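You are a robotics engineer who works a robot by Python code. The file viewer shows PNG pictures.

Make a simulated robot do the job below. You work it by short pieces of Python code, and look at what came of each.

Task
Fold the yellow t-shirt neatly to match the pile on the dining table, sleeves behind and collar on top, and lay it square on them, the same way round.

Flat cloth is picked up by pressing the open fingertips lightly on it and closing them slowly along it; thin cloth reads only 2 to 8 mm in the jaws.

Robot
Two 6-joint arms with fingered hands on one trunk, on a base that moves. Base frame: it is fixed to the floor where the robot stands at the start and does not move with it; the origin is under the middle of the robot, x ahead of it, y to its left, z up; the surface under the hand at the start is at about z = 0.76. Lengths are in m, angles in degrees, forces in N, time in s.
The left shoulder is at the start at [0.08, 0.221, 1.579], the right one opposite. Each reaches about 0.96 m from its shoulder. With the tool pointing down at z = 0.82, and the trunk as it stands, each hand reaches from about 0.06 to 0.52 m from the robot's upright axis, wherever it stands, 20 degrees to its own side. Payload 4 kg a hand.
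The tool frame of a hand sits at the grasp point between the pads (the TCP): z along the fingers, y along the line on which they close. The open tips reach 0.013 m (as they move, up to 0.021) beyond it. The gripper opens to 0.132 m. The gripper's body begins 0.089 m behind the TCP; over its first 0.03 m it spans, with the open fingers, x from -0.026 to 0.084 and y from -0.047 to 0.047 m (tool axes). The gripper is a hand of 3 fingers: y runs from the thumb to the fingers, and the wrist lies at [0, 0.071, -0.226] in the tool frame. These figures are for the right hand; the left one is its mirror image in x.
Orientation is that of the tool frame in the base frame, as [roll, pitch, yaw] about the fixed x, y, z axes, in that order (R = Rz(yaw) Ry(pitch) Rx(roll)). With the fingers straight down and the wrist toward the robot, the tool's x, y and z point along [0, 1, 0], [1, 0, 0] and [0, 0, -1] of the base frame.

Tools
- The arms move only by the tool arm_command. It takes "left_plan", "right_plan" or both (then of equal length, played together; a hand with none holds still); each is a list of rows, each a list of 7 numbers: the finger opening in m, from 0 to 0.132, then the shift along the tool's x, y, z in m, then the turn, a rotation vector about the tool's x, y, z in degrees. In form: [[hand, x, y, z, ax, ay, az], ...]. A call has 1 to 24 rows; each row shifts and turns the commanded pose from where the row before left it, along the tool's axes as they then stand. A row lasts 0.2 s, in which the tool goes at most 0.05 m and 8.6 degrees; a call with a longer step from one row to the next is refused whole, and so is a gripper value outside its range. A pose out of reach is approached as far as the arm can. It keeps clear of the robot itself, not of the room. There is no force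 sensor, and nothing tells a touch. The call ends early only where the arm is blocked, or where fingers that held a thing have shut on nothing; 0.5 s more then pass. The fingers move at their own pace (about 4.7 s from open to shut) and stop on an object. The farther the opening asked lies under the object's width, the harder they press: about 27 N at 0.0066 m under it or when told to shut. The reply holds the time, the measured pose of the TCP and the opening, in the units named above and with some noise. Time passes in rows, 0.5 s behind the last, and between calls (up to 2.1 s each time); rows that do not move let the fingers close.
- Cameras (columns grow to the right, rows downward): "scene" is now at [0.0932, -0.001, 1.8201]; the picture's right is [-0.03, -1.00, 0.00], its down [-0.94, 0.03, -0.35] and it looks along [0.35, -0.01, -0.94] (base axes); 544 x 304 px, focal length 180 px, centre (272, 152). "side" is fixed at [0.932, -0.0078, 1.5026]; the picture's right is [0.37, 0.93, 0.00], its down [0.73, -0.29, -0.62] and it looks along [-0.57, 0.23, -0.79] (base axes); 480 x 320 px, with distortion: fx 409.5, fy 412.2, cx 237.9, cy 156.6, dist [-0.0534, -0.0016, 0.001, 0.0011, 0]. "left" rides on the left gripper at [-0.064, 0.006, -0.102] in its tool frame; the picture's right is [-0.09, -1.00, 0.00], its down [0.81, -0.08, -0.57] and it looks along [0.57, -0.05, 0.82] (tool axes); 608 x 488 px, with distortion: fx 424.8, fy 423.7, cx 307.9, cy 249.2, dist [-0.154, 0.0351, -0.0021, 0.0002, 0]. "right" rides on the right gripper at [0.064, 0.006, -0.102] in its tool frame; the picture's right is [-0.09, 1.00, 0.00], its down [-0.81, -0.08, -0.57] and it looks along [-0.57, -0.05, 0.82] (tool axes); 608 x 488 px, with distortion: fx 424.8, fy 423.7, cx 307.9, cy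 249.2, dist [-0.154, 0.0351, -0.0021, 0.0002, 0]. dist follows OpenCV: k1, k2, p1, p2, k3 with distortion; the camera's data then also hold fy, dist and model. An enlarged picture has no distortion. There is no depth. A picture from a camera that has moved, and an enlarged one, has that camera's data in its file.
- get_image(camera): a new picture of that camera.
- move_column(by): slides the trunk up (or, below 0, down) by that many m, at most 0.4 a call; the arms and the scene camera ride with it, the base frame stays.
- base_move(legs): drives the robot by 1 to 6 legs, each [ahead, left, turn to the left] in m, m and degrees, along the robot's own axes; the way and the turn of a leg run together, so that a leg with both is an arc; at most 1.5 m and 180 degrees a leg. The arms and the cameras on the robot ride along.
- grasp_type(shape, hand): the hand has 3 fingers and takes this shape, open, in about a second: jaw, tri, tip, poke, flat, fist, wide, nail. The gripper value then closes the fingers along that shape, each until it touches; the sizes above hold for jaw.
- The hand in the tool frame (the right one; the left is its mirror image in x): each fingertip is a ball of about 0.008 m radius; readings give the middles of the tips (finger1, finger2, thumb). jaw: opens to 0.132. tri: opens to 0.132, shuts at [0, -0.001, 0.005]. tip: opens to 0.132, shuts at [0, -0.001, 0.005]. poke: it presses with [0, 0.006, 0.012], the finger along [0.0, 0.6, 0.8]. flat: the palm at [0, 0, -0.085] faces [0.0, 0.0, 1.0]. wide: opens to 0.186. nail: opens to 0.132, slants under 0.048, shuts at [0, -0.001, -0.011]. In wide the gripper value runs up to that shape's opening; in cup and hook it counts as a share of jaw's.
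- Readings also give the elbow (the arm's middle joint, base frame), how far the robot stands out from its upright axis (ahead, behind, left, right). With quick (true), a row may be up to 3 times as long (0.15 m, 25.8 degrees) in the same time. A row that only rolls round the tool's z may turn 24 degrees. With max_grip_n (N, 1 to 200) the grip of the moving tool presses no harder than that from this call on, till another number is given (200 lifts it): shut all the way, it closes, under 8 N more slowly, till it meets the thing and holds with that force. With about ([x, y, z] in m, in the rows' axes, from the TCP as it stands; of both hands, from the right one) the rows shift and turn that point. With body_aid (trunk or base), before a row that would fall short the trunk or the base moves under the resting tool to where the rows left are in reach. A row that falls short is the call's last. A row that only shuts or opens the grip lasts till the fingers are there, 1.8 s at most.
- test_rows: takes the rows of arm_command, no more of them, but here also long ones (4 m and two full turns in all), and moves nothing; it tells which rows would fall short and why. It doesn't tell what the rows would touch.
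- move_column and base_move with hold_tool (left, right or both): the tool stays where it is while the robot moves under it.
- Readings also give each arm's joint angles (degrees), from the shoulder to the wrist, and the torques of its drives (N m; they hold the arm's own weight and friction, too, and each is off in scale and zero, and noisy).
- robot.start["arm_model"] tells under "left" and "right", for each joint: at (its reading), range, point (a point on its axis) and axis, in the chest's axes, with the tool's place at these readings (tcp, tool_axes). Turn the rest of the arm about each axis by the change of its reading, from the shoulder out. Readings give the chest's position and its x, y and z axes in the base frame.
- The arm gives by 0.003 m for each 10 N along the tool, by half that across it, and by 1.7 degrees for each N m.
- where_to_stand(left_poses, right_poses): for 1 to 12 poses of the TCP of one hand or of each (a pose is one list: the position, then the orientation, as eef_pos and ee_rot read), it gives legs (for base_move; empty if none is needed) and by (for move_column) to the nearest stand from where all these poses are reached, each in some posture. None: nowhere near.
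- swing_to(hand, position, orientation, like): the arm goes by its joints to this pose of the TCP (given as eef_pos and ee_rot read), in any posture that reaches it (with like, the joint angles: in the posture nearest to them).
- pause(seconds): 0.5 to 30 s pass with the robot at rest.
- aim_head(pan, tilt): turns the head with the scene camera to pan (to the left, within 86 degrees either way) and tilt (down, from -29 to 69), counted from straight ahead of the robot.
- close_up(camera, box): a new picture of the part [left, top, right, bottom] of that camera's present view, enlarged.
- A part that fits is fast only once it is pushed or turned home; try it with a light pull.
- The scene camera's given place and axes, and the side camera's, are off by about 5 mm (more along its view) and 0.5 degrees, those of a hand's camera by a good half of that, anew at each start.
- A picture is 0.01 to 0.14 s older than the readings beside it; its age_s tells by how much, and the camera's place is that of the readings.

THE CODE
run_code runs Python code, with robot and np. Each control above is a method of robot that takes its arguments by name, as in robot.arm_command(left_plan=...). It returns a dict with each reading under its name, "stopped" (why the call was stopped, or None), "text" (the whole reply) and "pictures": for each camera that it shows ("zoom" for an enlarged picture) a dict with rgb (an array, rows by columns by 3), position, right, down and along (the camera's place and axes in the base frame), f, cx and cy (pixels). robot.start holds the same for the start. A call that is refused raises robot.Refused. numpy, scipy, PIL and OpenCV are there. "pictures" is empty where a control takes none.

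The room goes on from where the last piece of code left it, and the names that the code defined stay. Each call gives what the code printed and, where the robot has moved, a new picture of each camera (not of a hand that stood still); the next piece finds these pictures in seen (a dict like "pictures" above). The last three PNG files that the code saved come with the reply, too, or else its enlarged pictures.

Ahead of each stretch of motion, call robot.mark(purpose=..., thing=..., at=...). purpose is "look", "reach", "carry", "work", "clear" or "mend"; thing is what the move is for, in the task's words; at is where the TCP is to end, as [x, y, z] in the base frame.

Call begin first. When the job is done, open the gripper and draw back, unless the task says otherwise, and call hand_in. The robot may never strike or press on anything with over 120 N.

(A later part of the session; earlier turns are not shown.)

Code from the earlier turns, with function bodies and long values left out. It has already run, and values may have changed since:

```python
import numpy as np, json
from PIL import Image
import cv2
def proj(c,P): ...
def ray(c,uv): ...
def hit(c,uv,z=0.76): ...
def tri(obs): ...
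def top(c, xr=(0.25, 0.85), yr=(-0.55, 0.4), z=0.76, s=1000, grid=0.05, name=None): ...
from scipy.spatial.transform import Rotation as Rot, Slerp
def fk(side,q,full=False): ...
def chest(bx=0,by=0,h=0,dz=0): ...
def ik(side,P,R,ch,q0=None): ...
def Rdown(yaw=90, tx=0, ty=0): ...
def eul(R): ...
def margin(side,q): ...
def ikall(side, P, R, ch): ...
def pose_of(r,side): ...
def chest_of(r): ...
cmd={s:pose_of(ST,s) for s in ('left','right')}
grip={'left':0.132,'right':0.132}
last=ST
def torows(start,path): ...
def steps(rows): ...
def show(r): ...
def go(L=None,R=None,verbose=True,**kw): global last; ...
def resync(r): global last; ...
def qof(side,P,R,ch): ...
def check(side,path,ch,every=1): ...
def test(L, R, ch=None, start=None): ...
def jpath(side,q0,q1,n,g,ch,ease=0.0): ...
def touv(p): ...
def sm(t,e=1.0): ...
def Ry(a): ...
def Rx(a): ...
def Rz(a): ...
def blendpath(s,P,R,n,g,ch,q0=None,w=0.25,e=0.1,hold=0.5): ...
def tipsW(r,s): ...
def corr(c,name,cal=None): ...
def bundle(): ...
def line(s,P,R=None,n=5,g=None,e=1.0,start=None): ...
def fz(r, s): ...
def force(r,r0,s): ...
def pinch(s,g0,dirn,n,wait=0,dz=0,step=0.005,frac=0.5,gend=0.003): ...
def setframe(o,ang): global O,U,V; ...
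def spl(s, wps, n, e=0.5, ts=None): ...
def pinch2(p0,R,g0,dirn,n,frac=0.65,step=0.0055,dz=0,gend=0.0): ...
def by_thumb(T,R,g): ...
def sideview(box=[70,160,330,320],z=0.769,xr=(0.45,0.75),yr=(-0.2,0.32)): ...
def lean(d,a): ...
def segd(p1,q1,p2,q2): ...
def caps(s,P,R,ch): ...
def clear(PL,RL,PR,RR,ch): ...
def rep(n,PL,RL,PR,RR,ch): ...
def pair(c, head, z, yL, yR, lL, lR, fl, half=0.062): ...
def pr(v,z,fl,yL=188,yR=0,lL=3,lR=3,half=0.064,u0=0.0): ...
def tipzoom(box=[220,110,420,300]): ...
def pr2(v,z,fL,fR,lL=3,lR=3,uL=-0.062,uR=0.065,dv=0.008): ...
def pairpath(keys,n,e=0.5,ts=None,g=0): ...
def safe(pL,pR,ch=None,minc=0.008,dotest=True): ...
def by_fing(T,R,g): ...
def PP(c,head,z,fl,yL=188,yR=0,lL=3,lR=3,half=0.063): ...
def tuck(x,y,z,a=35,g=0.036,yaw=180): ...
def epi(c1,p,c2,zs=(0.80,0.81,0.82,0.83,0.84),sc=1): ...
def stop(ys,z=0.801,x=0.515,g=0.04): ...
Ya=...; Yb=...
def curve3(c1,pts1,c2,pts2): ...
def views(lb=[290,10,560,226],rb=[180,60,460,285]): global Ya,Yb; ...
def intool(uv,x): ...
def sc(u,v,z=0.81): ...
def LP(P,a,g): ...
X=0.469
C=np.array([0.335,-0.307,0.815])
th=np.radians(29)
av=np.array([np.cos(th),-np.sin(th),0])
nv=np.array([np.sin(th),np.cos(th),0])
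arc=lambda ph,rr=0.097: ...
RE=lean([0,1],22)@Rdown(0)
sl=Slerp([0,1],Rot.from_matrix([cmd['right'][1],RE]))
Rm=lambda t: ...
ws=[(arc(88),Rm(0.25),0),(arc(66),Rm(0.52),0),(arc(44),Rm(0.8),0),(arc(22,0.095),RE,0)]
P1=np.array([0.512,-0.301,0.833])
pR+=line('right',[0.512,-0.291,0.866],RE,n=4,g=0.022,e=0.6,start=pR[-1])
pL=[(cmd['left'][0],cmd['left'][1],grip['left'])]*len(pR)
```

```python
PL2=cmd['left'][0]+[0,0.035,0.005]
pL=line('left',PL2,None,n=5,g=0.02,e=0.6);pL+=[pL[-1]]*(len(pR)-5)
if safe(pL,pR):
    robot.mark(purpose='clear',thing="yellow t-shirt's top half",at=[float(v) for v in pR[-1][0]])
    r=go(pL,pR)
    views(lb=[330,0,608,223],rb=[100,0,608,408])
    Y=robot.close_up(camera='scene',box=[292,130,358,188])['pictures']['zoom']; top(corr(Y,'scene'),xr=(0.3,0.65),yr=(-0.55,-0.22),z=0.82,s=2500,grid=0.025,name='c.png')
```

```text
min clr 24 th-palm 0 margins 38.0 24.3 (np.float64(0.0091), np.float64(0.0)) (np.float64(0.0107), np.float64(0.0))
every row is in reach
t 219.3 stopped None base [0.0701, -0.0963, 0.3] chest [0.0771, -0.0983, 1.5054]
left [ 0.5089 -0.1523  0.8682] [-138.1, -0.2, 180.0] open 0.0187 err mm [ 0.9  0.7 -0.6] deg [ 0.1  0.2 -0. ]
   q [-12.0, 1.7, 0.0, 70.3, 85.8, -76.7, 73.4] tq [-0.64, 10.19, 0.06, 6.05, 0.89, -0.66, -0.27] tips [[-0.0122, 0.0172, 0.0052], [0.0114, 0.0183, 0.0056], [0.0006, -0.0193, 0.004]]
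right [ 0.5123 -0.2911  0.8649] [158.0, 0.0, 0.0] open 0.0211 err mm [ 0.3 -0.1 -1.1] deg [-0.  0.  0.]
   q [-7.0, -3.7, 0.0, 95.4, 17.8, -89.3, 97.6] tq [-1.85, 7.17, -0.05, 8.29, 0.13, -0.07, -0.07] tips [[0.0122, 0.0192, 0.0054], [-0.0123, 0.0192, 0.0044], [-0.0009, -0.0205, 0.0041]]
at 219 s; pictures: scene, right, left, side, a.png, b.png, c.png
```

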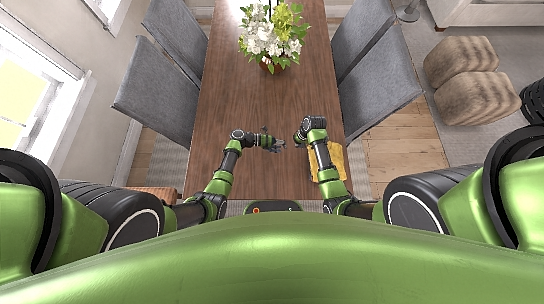

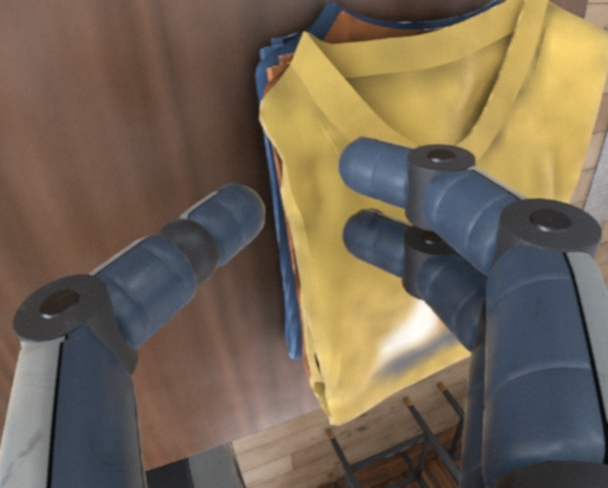

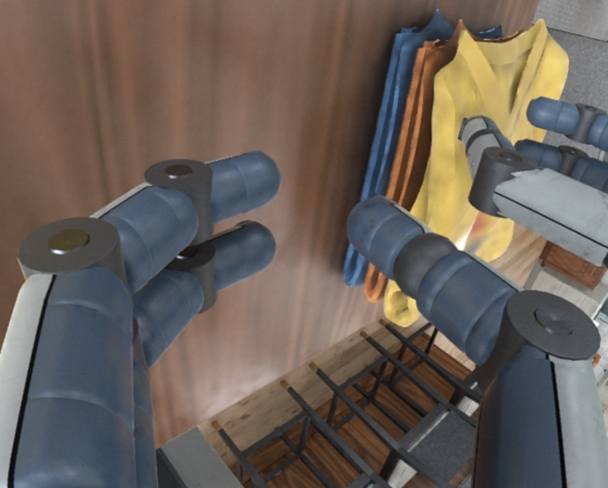

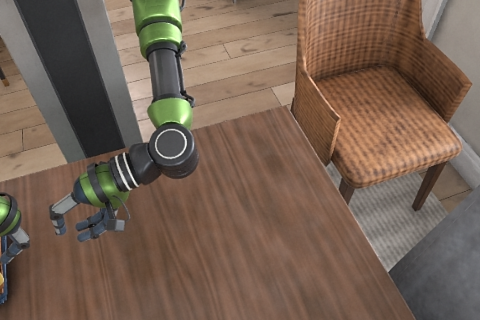

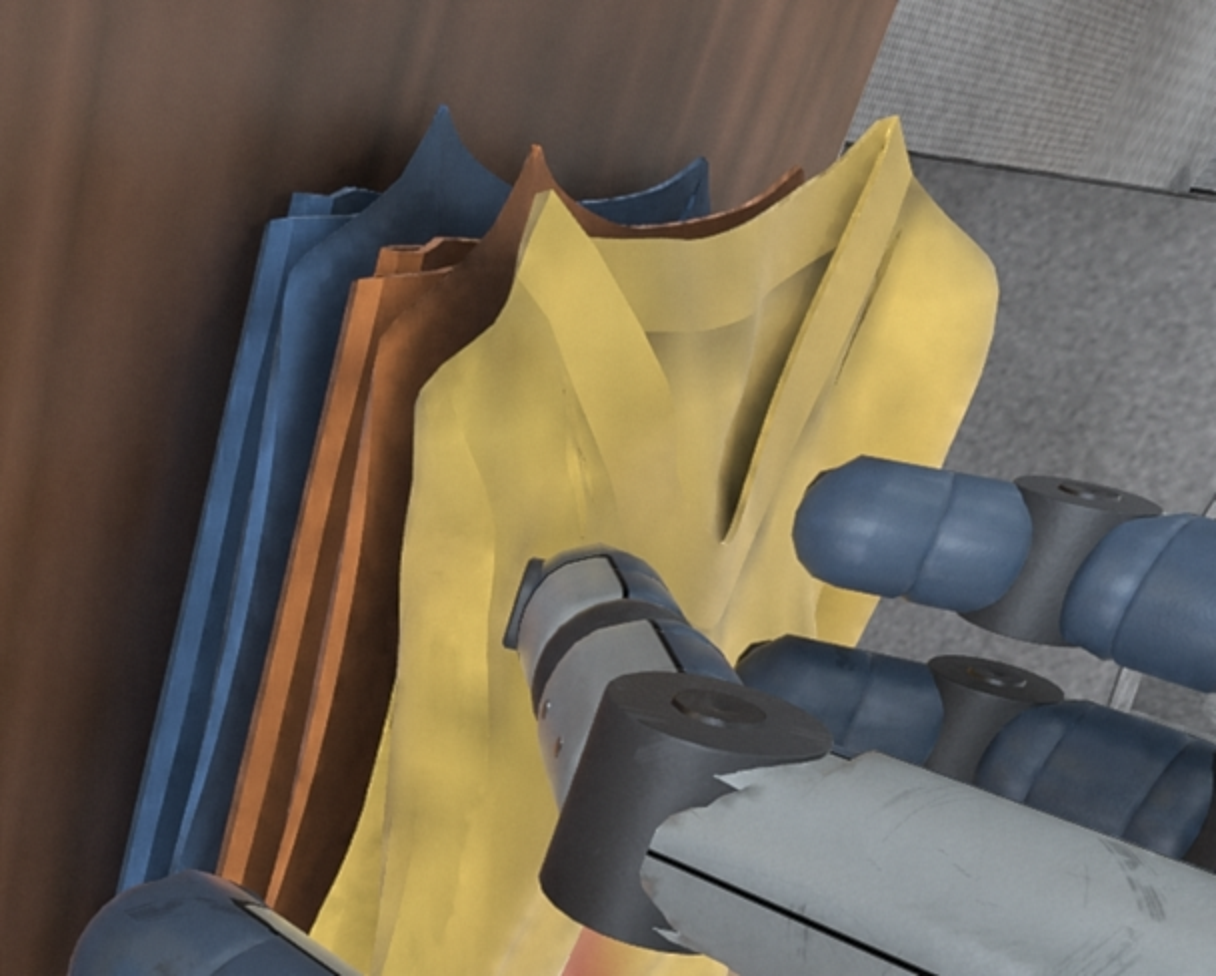

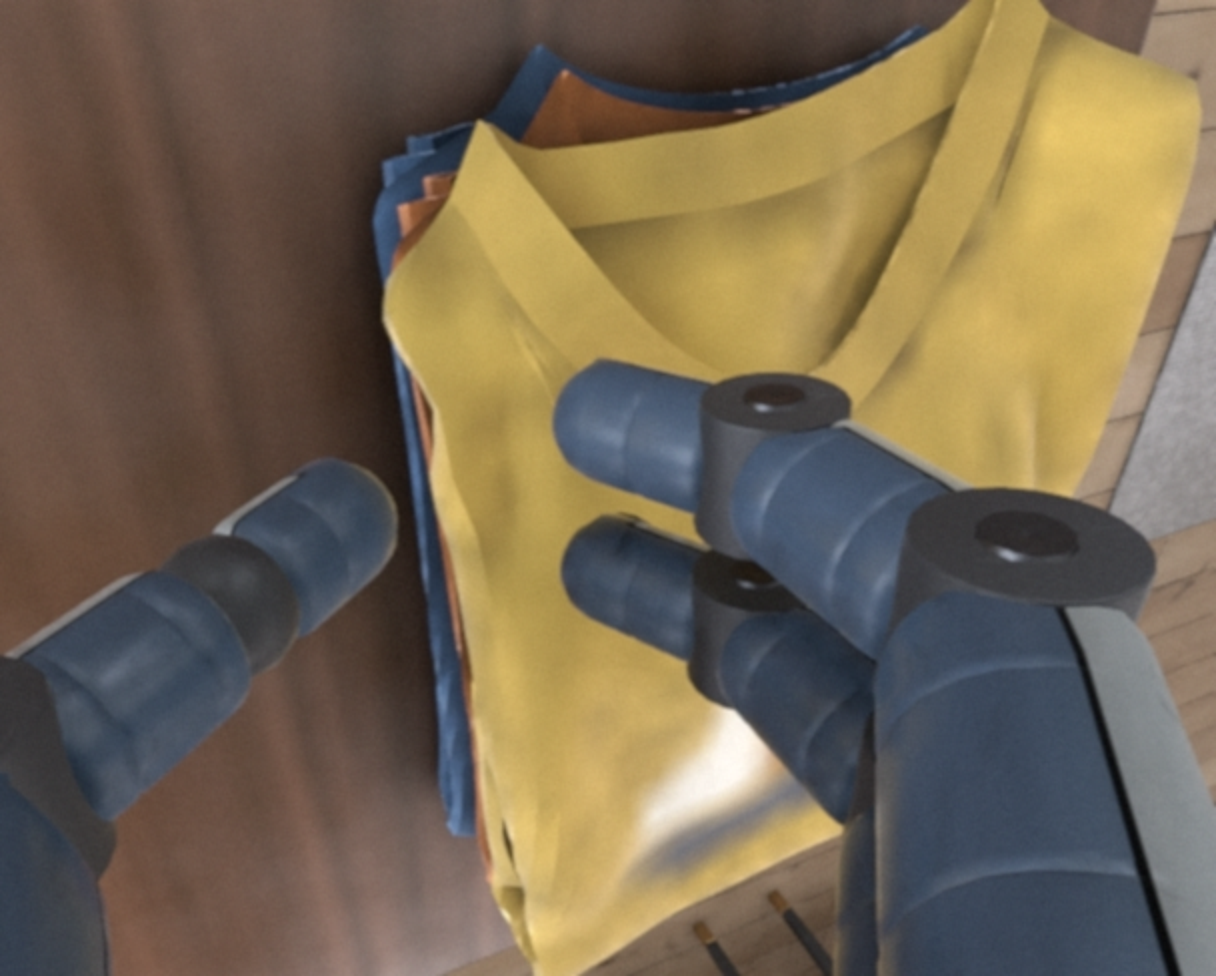

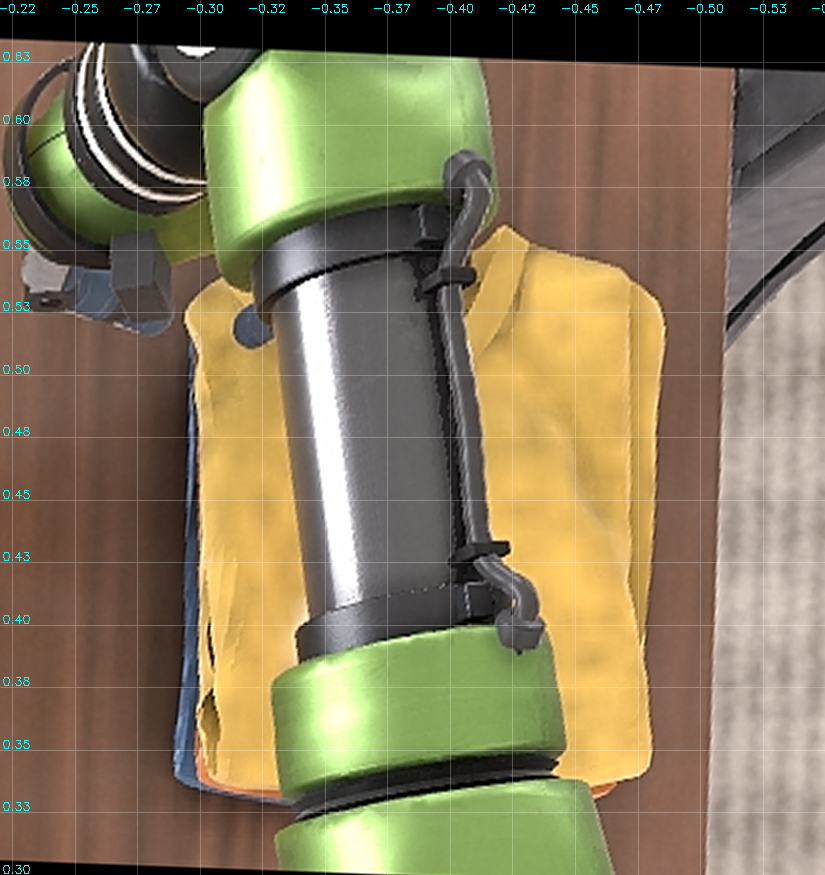

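```python
ca=corr(Ya,'left');cb=corr(Yb,'right');cy=corr(Y,'scene')
for n,a,b in [('collar tip L',(550,190),(482,120)),('band x',(594,237),(525,147)),('band low',(640,332),(572,232)),('shoulder',(416,400),(384,315)),('band R low',(838,248),(955,102)),('orange tip',(537,145),(566,70)),('blue tip',(443,105),(541,45))]:
    P,e=tri([(ca,np.array(a)/2),(cb,np.array(b)/2)]);print(n,np.round(P,4),e)
print('collar tip R',tri([(ca,np.array((893,117))/2),(cy,sc(507,226,0.82))]))
print('back band top');curve3(ca,np.array([(640,240),(700,238),(760,213),(820,172)])/2,cb,np.array([(525,147),(620,142),(750,118),(850,78),(930,30),(975,0)])/2)
print('back band low');curve3(ca,np.array([(690,332),(740,317),(790,275)])/2,cb,np.array([(572,232),(700,212),(820,178),(900,130),(955,102)])/2)
print('front band R');curve3(ca,np.array([(725,540),(760,450),(800,340)])/2,cb,np.array([(800,380),(850,335),(900,240),(955,102)])/2)
Z=robot.close_up(camera='right',box=[280,260,500,440])['pictures']['zoom'];Image.fromarray(Z['rgb']).resize((1216,976),Image.BICUBIC).save('b.png')
Z2=robot.close_up(camera='left',box=[340,130,600,340])['pictures']['zoom'];Image.fromarray(Z2['rgb']).resize((1216,976),Image.BICUBIC).save('a.png')
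```

```text
collar tip L [ 0.5521 -0.3155  0.8106] [array([ 0.1, -0.7]), array([0.1, 0.6])]
band x [ 0.5475 -0.3204  0.8164] [array([ 0.5, -2.5]), array([0.2, 2.1])]
band low [ 0.5361 -0.3238  0.8258] [array([-0. ,  0.4]), array([-0. , -0.3])]
shoulder [ 0.5254 -0.2937  0.8116] [array([-0.1,  3. ]), array([-0.4, -2.3])]
band R low [ 0.5427 -0.4137  0.814 ] [array([ 0.2, -0.8]), array([-0.1,  0.7])]
orange tip [ 0.5555 -0.3397  0.793 ] [array([ 0.3, -1.3]), array([0.1, 1.1])]
blue tip [ 0.5584 -0.3445  0.772 ] [array([ 0.3, -1.3]), array([0.1, 1. ])]
collar tip R (array([ 0.5628, -0.4258,  0.8107]), [array([ 1.9, -2. ]), array([-0.1,  0.7])])
back band top
[320. 120.] [ 0.5458 -0.3393  0.814 ] 1.6
[350. 119.] [ 0.5481 -0.3324  0.8259] 0.7
[380.  106.5] [ 0.5484 -0.3788  0.8133] 0.0
[410.  86.] [ 0.5538 -0.4024  0.8108] 0.0
back band low
[345. 166.] [ 0.5383 -0.3194  0.8347] 0.4
[370.  158.5] [ 0.5347 -0.3686  0.8202] 0.0
[395.  137.5] [ 0.5387 -0.3979  0.8139] 0.2
front band R
[362.5 270. ] [ 0.5014 -0.3713  0.8298] 0.2
[380. 225.] [ 0.5119 -0.3933  0.8216] 0.2
[400. 170.] [ 0.5283 -0.4063  0.8164] 0.0
at 219 s; pictures: b.png, a.png
```

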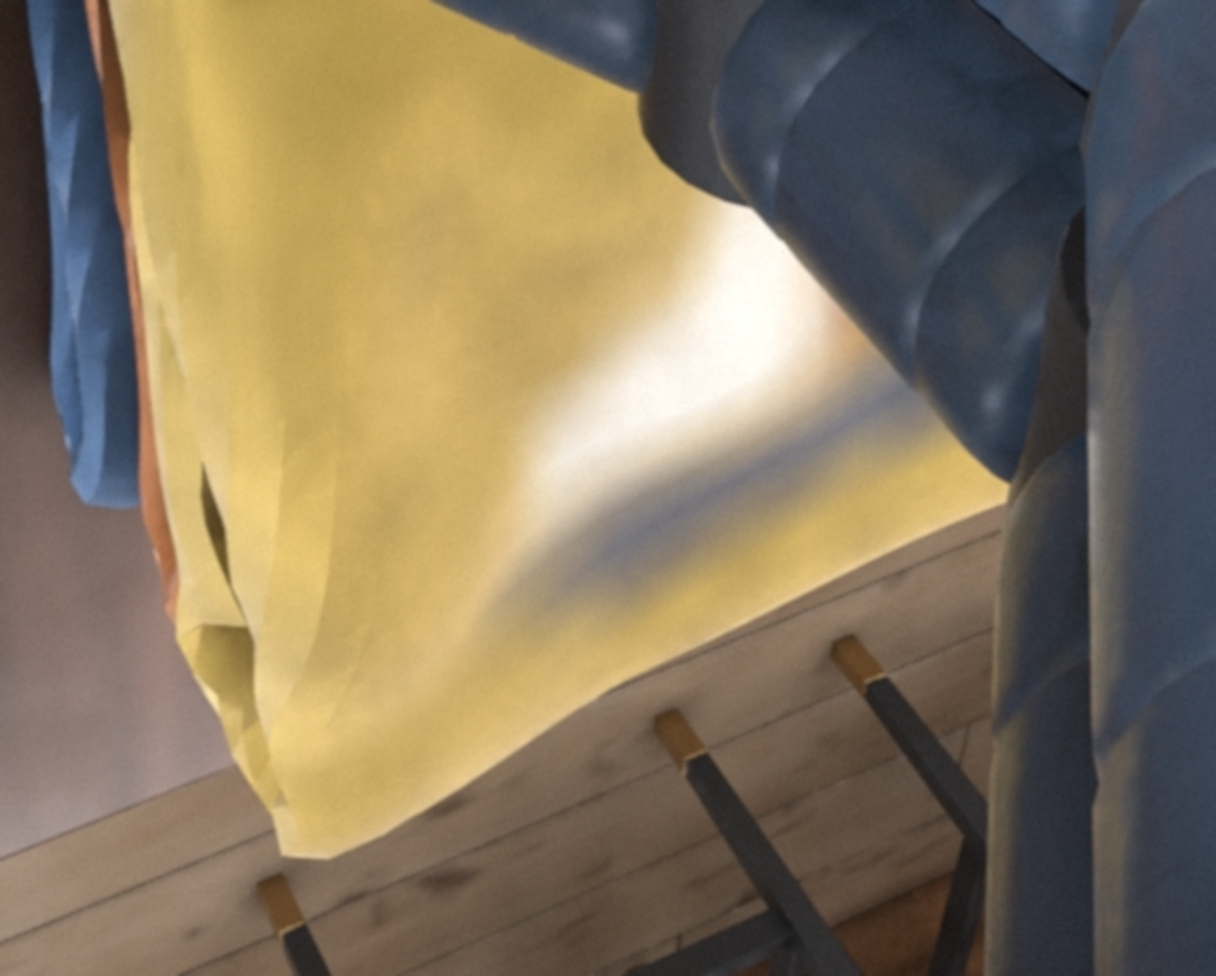

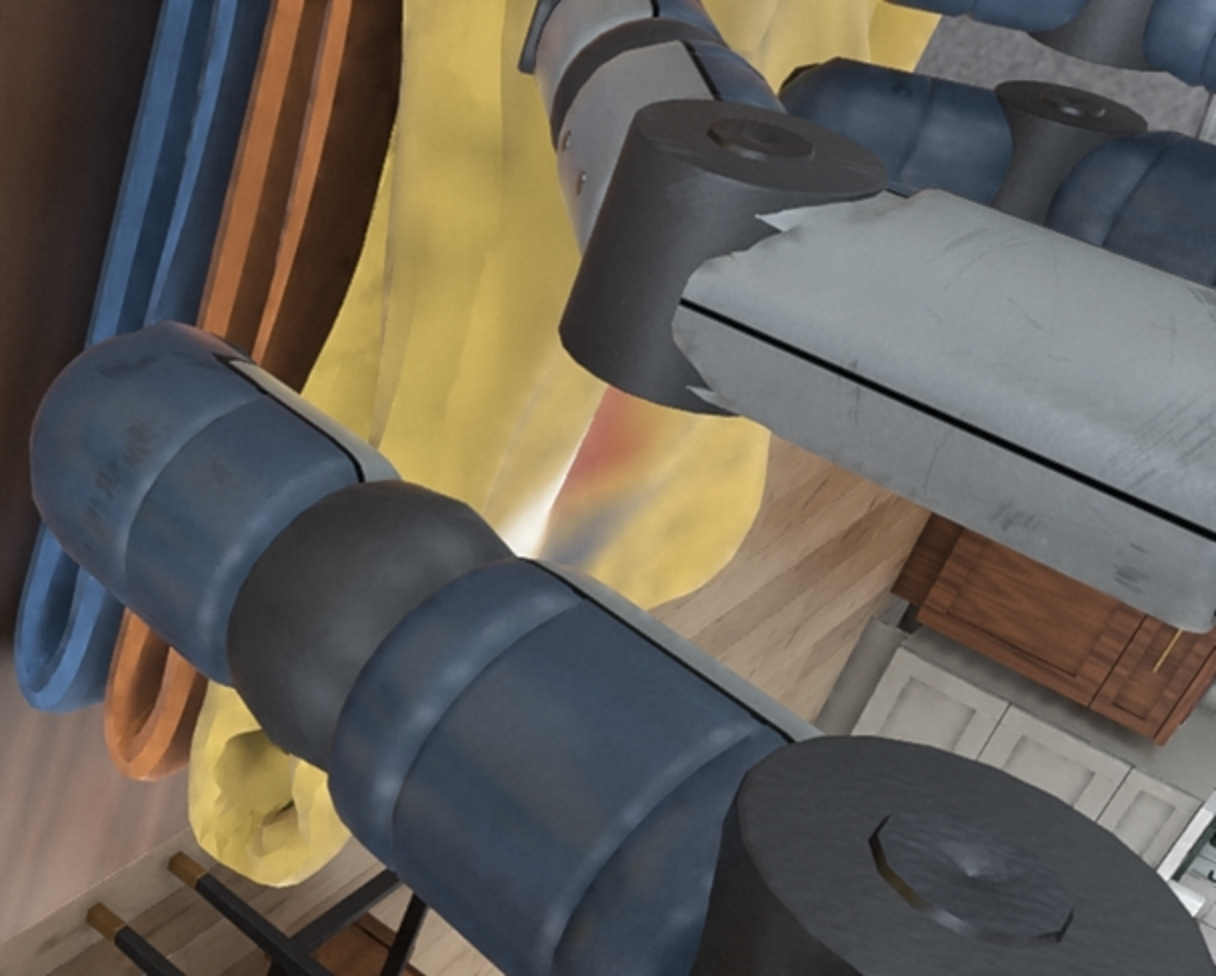

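```python
c2=corr(Z2,'left');c3=corr(Z,'right')
def aty(c,uv,y):
    d=ray(c,np.array(uv,float));return c['position']+d*(y-c['position'][1])/d[1]
for uv in [(605,390),(570,470),(540,550)]:
    print(uv,[np.round(aty(c2,np.array(uv)/2,y),3) for y in (-0.345,-0.36,-0.375)])
for uv in [(725,540),(715,630)]:
    print(uv,[np.round(aty(ca,np.array(uv)/2,y),3) for y in (-0.345,-0.36,-0.375)])
print('near fold left corner top',np.round(aty(c2,np.array((335,850))/2,-0.312),3),'bottom',np.round(aty(c2,np.array((192,800))/2,-0.306),3),'orange fold',np.round(aty(c2,np.array((108,720))/2,-0.302),3),np.round(aty(c2,np.array((185,740))/2,-0.304),3))
print('near right corner',np.round(aty(c2,np.array((745,540))/2,-0.48),3))
# sail's left corner seen by right camera and earlier known plan position
for z in (0.815,0.825,0.835,0.845): print(z,np.round(hit(c3,np.array((535,440))/2,z),3),np.round(hit(c3,np.array((745,205))/2,z),3))
```

```text
(605, 390) [array([ 0.438, -0.345,  0.84 ]), array([ 0.431, -0.36 ,  0.835]), array([ 0.423, -0.375,  0.829])]
(570, 470) [array([ 0.423, -0.345,  0.84 ]), array([ 0.414, -0.36 ,  0.834]), array([ 0.405, -0.375,  0.828])]
(540, 550) [array([ 0.406, -0.345,  0.84 ]), array([ 0.397, -0.36 ,  0.834]), array([ 0.387, -0.375,  0.828])]
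(725, 540) [array([ 0.508, -0.345,  0.84 ]), array([ 0.504, -0.36 ,  0.834]), array([ 0.5  , -0.375,  0.828])]
(715, 630) [array([ 0.495, -0.345,  0.843]), array([ 0.49 , -0.36 ,  0.838]), array([ 0.486, -0.375,  0.832])]
near fold left corner top [ 0.352 -0.312  0.837] bottom [ 0.347 -0.306  0.81 ] orange fold [ 0.355 -0.302  0.79 ] [ 0.36  -0.304  0.806]
near right corner [ 0.35  -0.48   0.833]
0.815 [ 0.375 -0.346  0.815] [ 0.401 -0.373  0.815]
0.825 [ 0.388 -0.34   0.825] [ 0.412 -0.365  0.825]
0.835 [ 0.401 -0.334  0.835] [ 0.424 -0.357  0.835]
0.845 [ 0.414 -0.328  0.845] [ 0.435 -0.35   0.845]
at 219 s; pictures: none, as the robot has not moved
```

```python
RF=lean([-1,0.25],25)@Rdown(0)
sl=Slerp([0,1],Rot.from_matrix([cmd['right'][1],RF]));Rm=lambda t: sl(t).as_matrix()
n=20
pR=spl('right',[([0.498,-0.315,0.925],Rm(0.25),0.05),([0.45,-0.43,0.975],Rm(0.65),0.09),([0.39,-0.56,0.99],RF,0.125)],n=n,e=0.5,ts=[0.28,0.62,1])
RLf=lean([-0.6,1],25)@Rdown(180)
pL=line('left',[0.42,0.0,0.99],RLf,n=n,g=0.125,e=0.6)
pL=[(p,R,min(0.125,0.02+0.0056*(i+1))) for i,(p,R,g) in enumerate(pL)]
pR=[(p,R,min(0.125,0.022+0.0056*(i+1))) for i,(p,R,g) in enumerate(pR)]
check('right',pR,chest_of(last),5);check('left',pL,chest_of(last),5)
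if safe(pL,pR):
    robot.mark(purpose='clear',thing="yellow t-shirt on the pile",at=[float(v) for v in pR[-1][0]])
    r=go(pL,pR)
    Y=robot.close_up(camera='scene',box=[292,130,358,188])['pictures']['zoom']; top(corr(Y,'scene'),xr=(0.3,0.65),yr=(-0.55,-0.22),z=0.815,s=2500,grid=0.025,name='c.png')
    Image.fromarray(Y['rgb']).resize((1088,608),Image.BICUBIC).save('a.png')
```

```text
r 0 [ 0.512 -0.291  0.873] [ -7.  -4.  98.  18. -91.  98.] 23.7
r 5 [ 0.5   -0.312  0.921] [ -1.  -9. 111.  22. -96.  93.] 19.1
r 10 [ 0.459 -0.409  0.97 ] [  24.  -16.  124.   31. -106.   71.] 9.2
r 15 [ 0.415 -0.508  0.987] [  52.  -13.  123.   39. -120.   48.] -4.5
r 19 [ 0.39 -0.56  0.99] [  64.   -8.  118.   42. -126.   39.] -11.3
l 0 [ 0.506 -0.149  0.872] [-11.   1.  73.  85. -77.  75.] 37.9
l 5 [ 0.486 -0.115  0.899] [ -8.  -7.  89.  78. -79.  81.] 36.0
l 10 [ 0.458 -0.067  0.937] [ -3. -15. 106.  71. -84.  86.] 31.4
l 15 [ 0.433 -0.022  0.973] [  3. -21. 119.  65. -89.  87.] 25.5
l 19 [0.42 0.   0.99] [  6. -24. 125.  63. -93.  87.] 21.9
min clr 53 th-th 0 margins 21.9 -11.3 (np.float64(0.0139), np.float64(1.56)) (np.float64(0.0283), np.float64(2.12))
right hand would fall short: row 15, 16, 17, 18, 19, 20 (row 15: joint 5 at its end (1 is at the shoulder); short by 0.011 m and 1.0 degrees; no clear posture reaches the last pose from here; it does with the base -0.071 m ahead and -0.071 to the left; it does with the tool turned by [-10.0, -11.0, -3.0] degrees about the base axes; with body_aid the robot looks for a place from which the rows are in reach)
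left fingertips at the last pose, as now bent (base frame): [[0.434, 0.016, 0.982], [0.411, 0.014, 0.975], [0.421, -0.019, 0.993]]
right fingertips at the last pose, as now bent (base frame): [[0.403, -0.579, 0.992], [0.381, -0.58, 0.982], [0.392, -0.541, 0.984]]
at 219 s; pictures: scene, side
```

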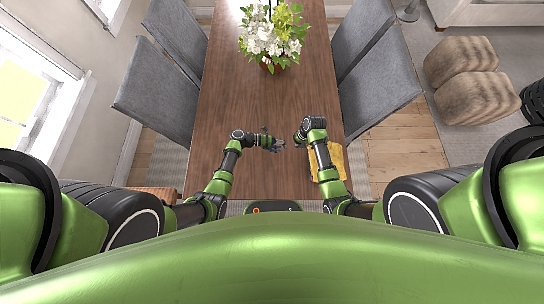

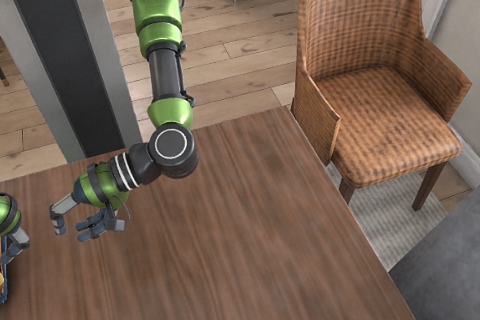

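```python
RF=lean([-1,0.55],33)@Rdown(-32)
sl=Slerp([0,1],Rot.from_matrix([cmd['right'][1],RF]));Rm=lambda t: sl(t).as_matrix()
pR=spl('right',[([0.502,-0.315,0.925],Rm(0.22),0.05),([0.465,-0.44,0.972],Rm(0.62),0.09),([0.42,-0.575,0.985],RF,0.125)],n=n,e=0.5,ts=[0.28,0.62,1])
pR=[(p,R,min(0.125,0.022+0.0056*(i+1))) for i,(p,R,g) in enumerate(pR)]
check('right',pR,chest_of(last),5)
if safe(pL,pR):
    robot.mark(purpose='clear',thing="yellow t-shirt on the pile",at=[float(v) for v in pR[-1][0]])
    r=go(pL,pR)
    Y=robot.close_up(camera='scene',box=[292,130,358,188])['pictures']['zoom']; top(corr(Y,'scene'),xr=(0.3,0.65),yr=(-0.55,-0.22),z=0.815,s=2500,grid=0.025,name='c.png')
    Image.fromarray(Y['rgb']).resize((1088,608),Image.BICUBIC).save('a.png')
```

```text
r 0 [ 0.512 -0.291  0.873] [ -7.  -4.  98.  18. -91.  99.] 24.2
r 5 [ 0.503 -0.312  0.921] [ -2.  -9. 111.  20. -91.  99.] 23.6
r 10 [ 0.472 -0.417  0.968] [ 23. -19. 125.  30. -90.  82.] 22.3
r 15 [ 0.438 -0.522  0.982] [ 52. -18. 123.  45. -96.  63.] 19.3
r 19 [ 0.42  -0.575  0.985] [ 65. -15. 119.  52. -99.  57.] 15.7
min clr 53 th-th 0 margins 21.9 15.7 (np.float64(0.0139), np.float64(1.56)) (np.float64(0.0296), np.float64(3.46))
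every row is in reach
t 223.9 stopped None base [0.0701, -0.0963, 0.3] chest [0.0754, -0.0988, 1.5054]
left [0.4211 0.0002 0.9897] [-158.4, 12.6, -177.4] open 0.1248 err mm [ 1.1  0.2 -0.3] deg [ 0.2 -0.   0.2]
   q [5.8, -24.5, 0.0, 124.3, 62.3, -91.8, 85.8] tq [-0.7, 1.94, -0.21, 6.2, 0.62, -0.18, -0.23] tips [[-0.0115, 0.0709, 0.0047], [0.0123, 0.0709, 0.0048], [0.0003, -0.0716, 0.0038]]
right [ 0.42  -0.575  0.985] [-178.1, -33.0, -32.4] open 0.125 err mm [0. 0. 0.] deg [-0.2  0.   0.1]
   q [65.7, -14.7, 0.0, 117.7, 52.3, -99.3, 55.0] tq [-1.73, 3.37, 0.07, 8.54, 0.79, 0.27, -0.24] tips [[0.0122, 0.071, 0.0044], [-0.012, 0.0712, 0.0049], [0.0, -0.0717, 0.004]]
at 224 s; pictures: scene, right, left, side, c.png, a.png
```

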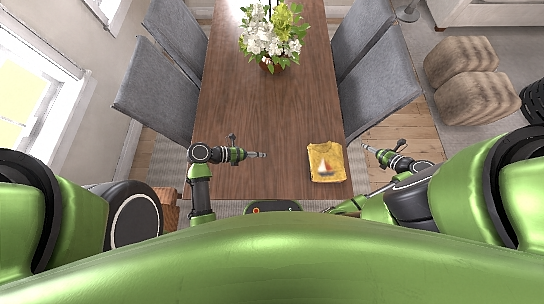

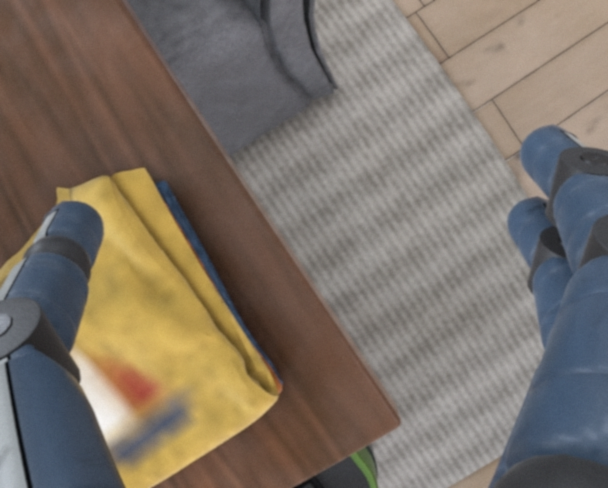

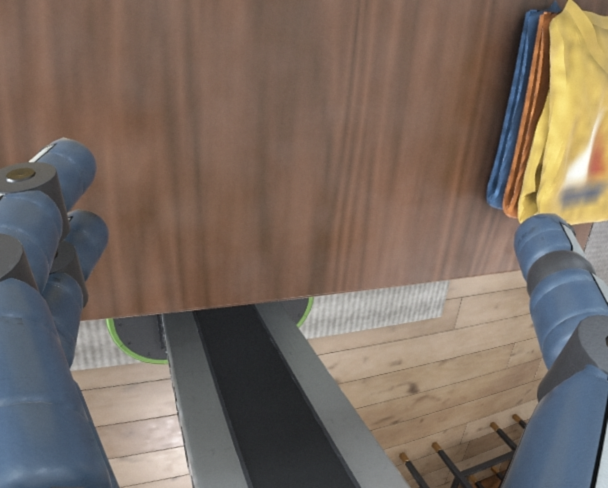

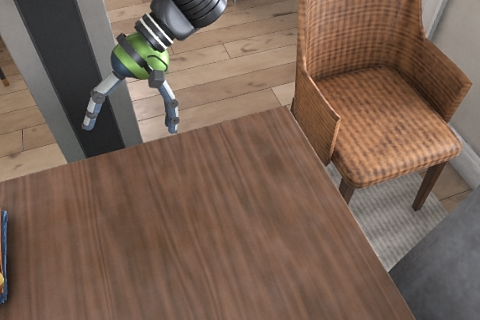

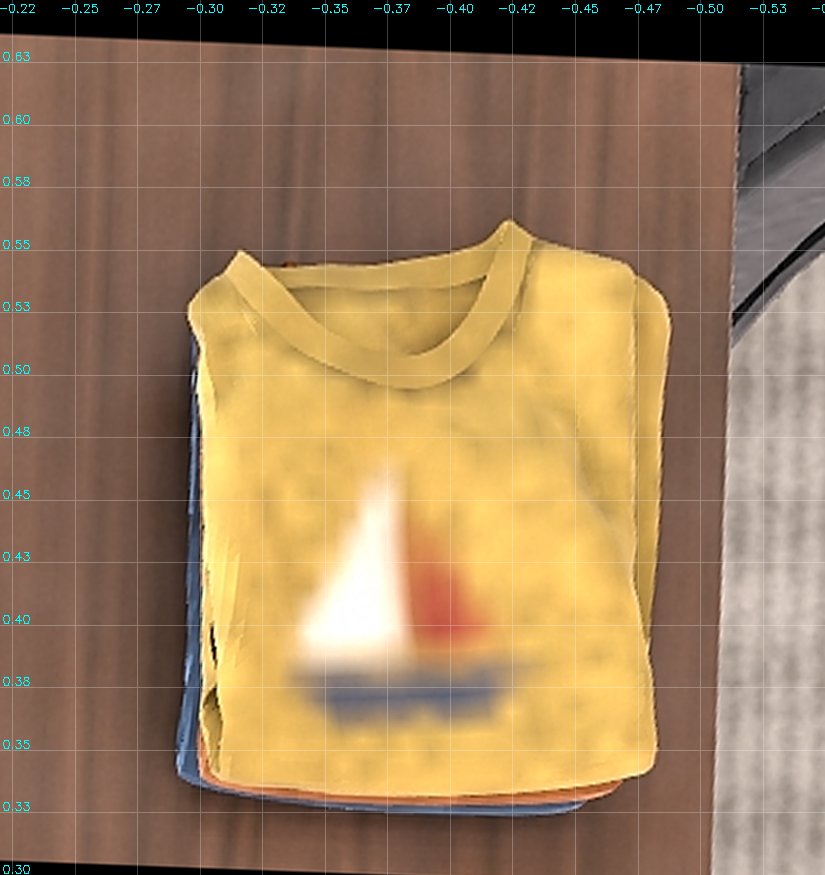

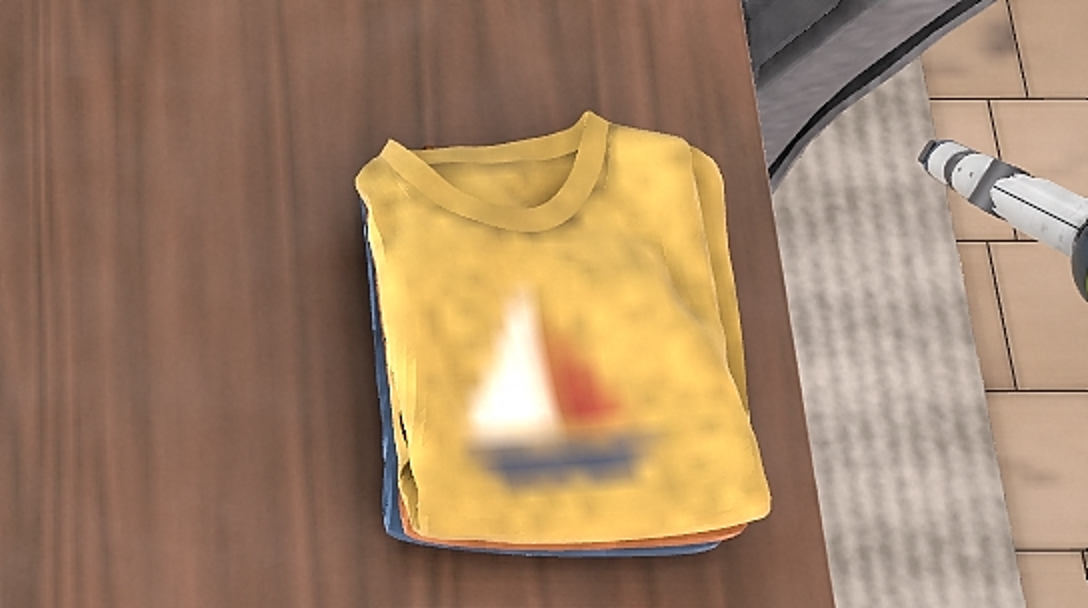

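```python
Za=robot.close_up(camera='left',box=[420,0,608,240])['pictures']['zoom'];Zb=robot.close_up(camera='right',box=[0,150,320,488])['pictures']['zoom']
Image.fromarray(Za['rgb']).resize((1216,976),Image.BICUBIC).save('a.png');Image.fromarray(Zb['rgb']).resize((1216,976),Image.BICUBIC).save('b.png')
Y=robot.close_up(camera='scene',box=[292,130,358,188])['pictures']['zoom']
T=top(corr(Y,'scene'),xr=(0.3,0.65),yr=(-0.55,-0.22),z=0.815,s=2000,grid=0)
hsv=cv2.cvtColor(T,cv2.COLOR_RGB2HSV);m=((hsv[...,0]>=17)&(hsv[...,0]<=32)&(hsv[...,1]>110)&(hsv[...,2]>120)).astype(np.uint8)
cs=max(cv2.findContours(m,cv2.RETR_EXTERNAL,cv2.CHAIN_APPROX_SIMPLE)[0],key=cv2.contourArea)
(cx_,cy_),(w_,h_),an=cv2.minAreaRect(cs)
print('centre',round(0.65-cy_/2000,3),round(-0.22-cx_/2000,3),'size',round(w_/2000,3),round(h_/2000,3),'angle',round(an,1),'fill',round(cv2.contourArea(cs)/(w_*h_),2))
```

```text
centre 0.447 -0.394 size 0.23 0.19 angle 88.4 fill 0.87
at 224 s; pictures: a.png, b.png
```

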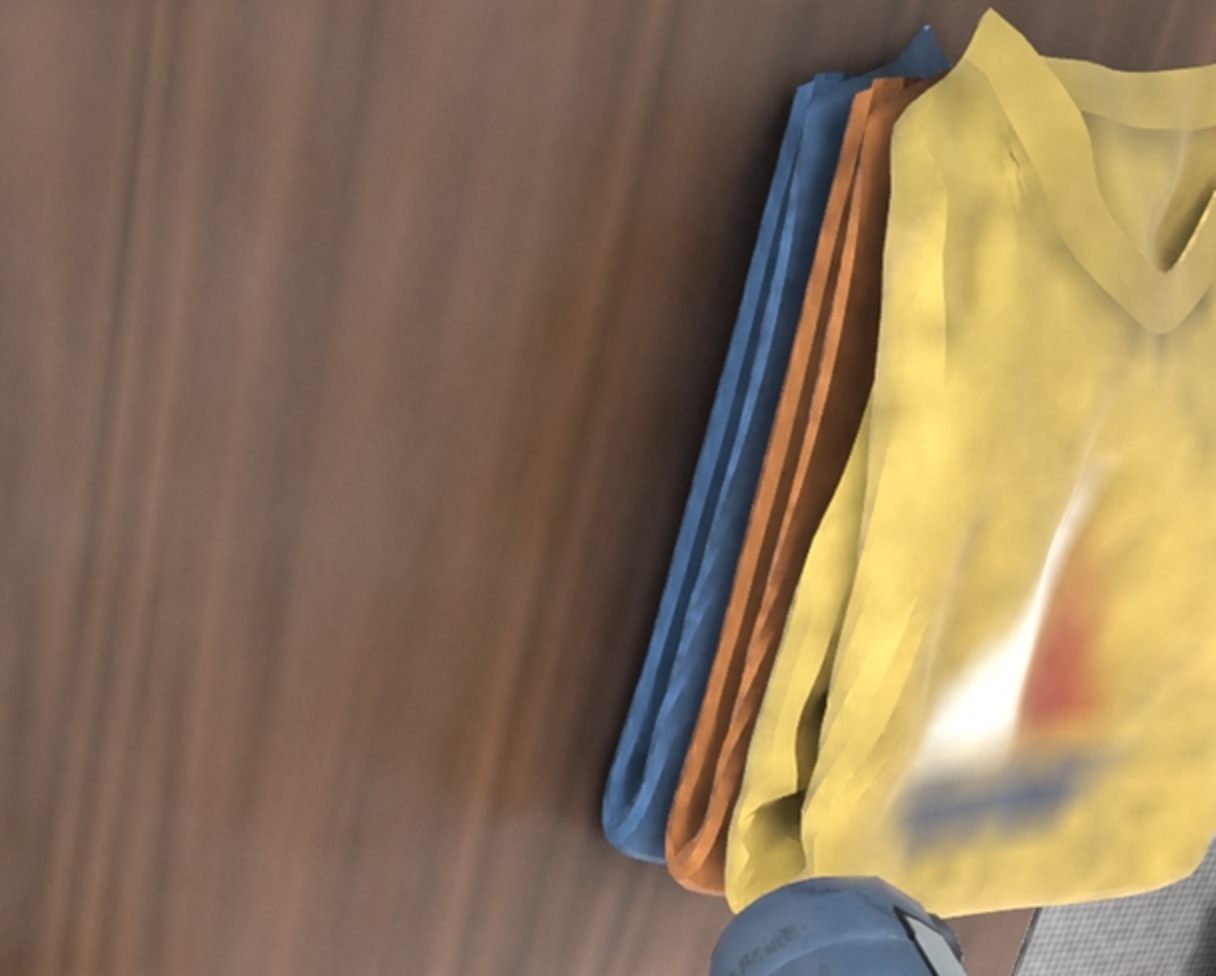

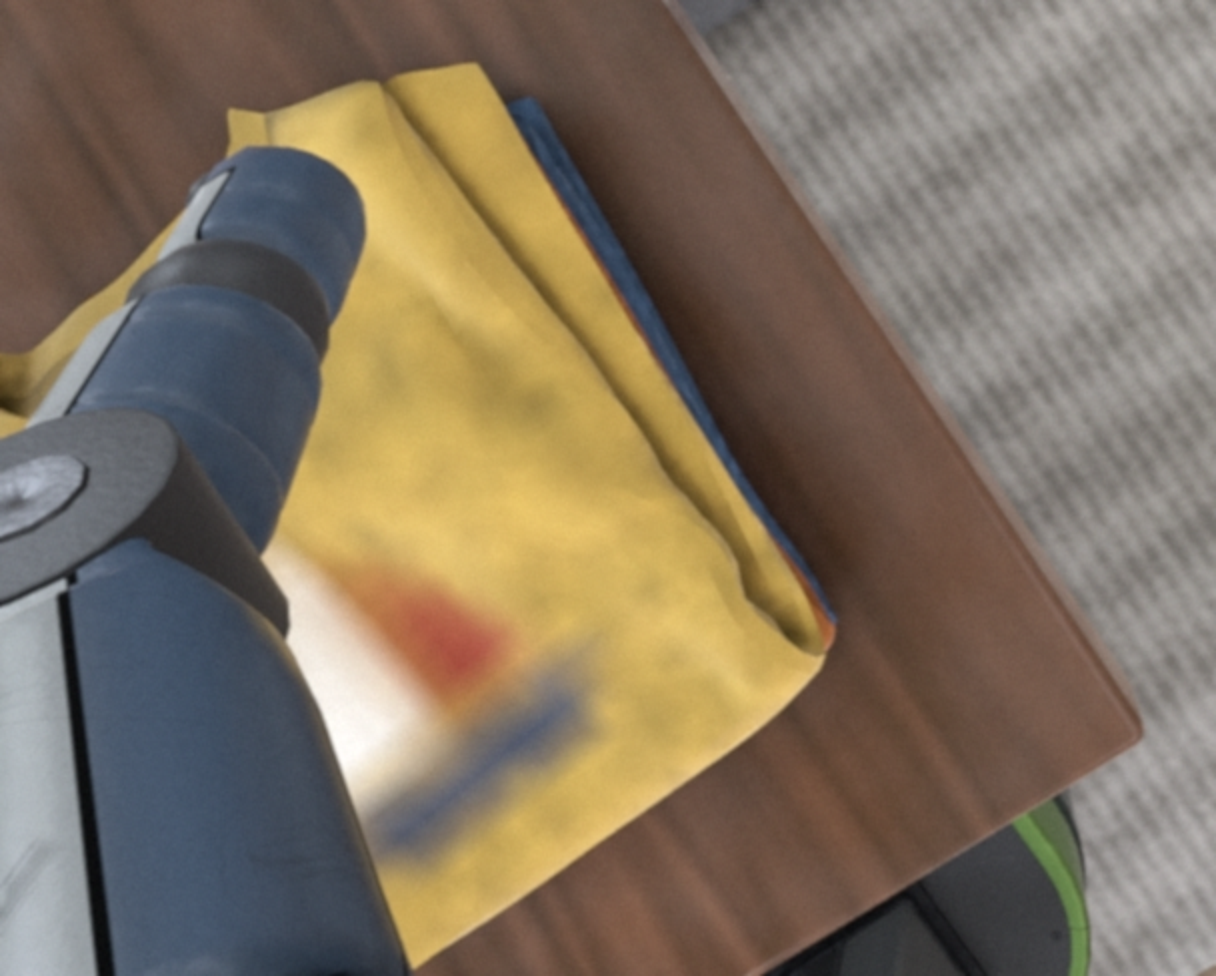

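Request:
hand_in()

```text
Handed in.
```

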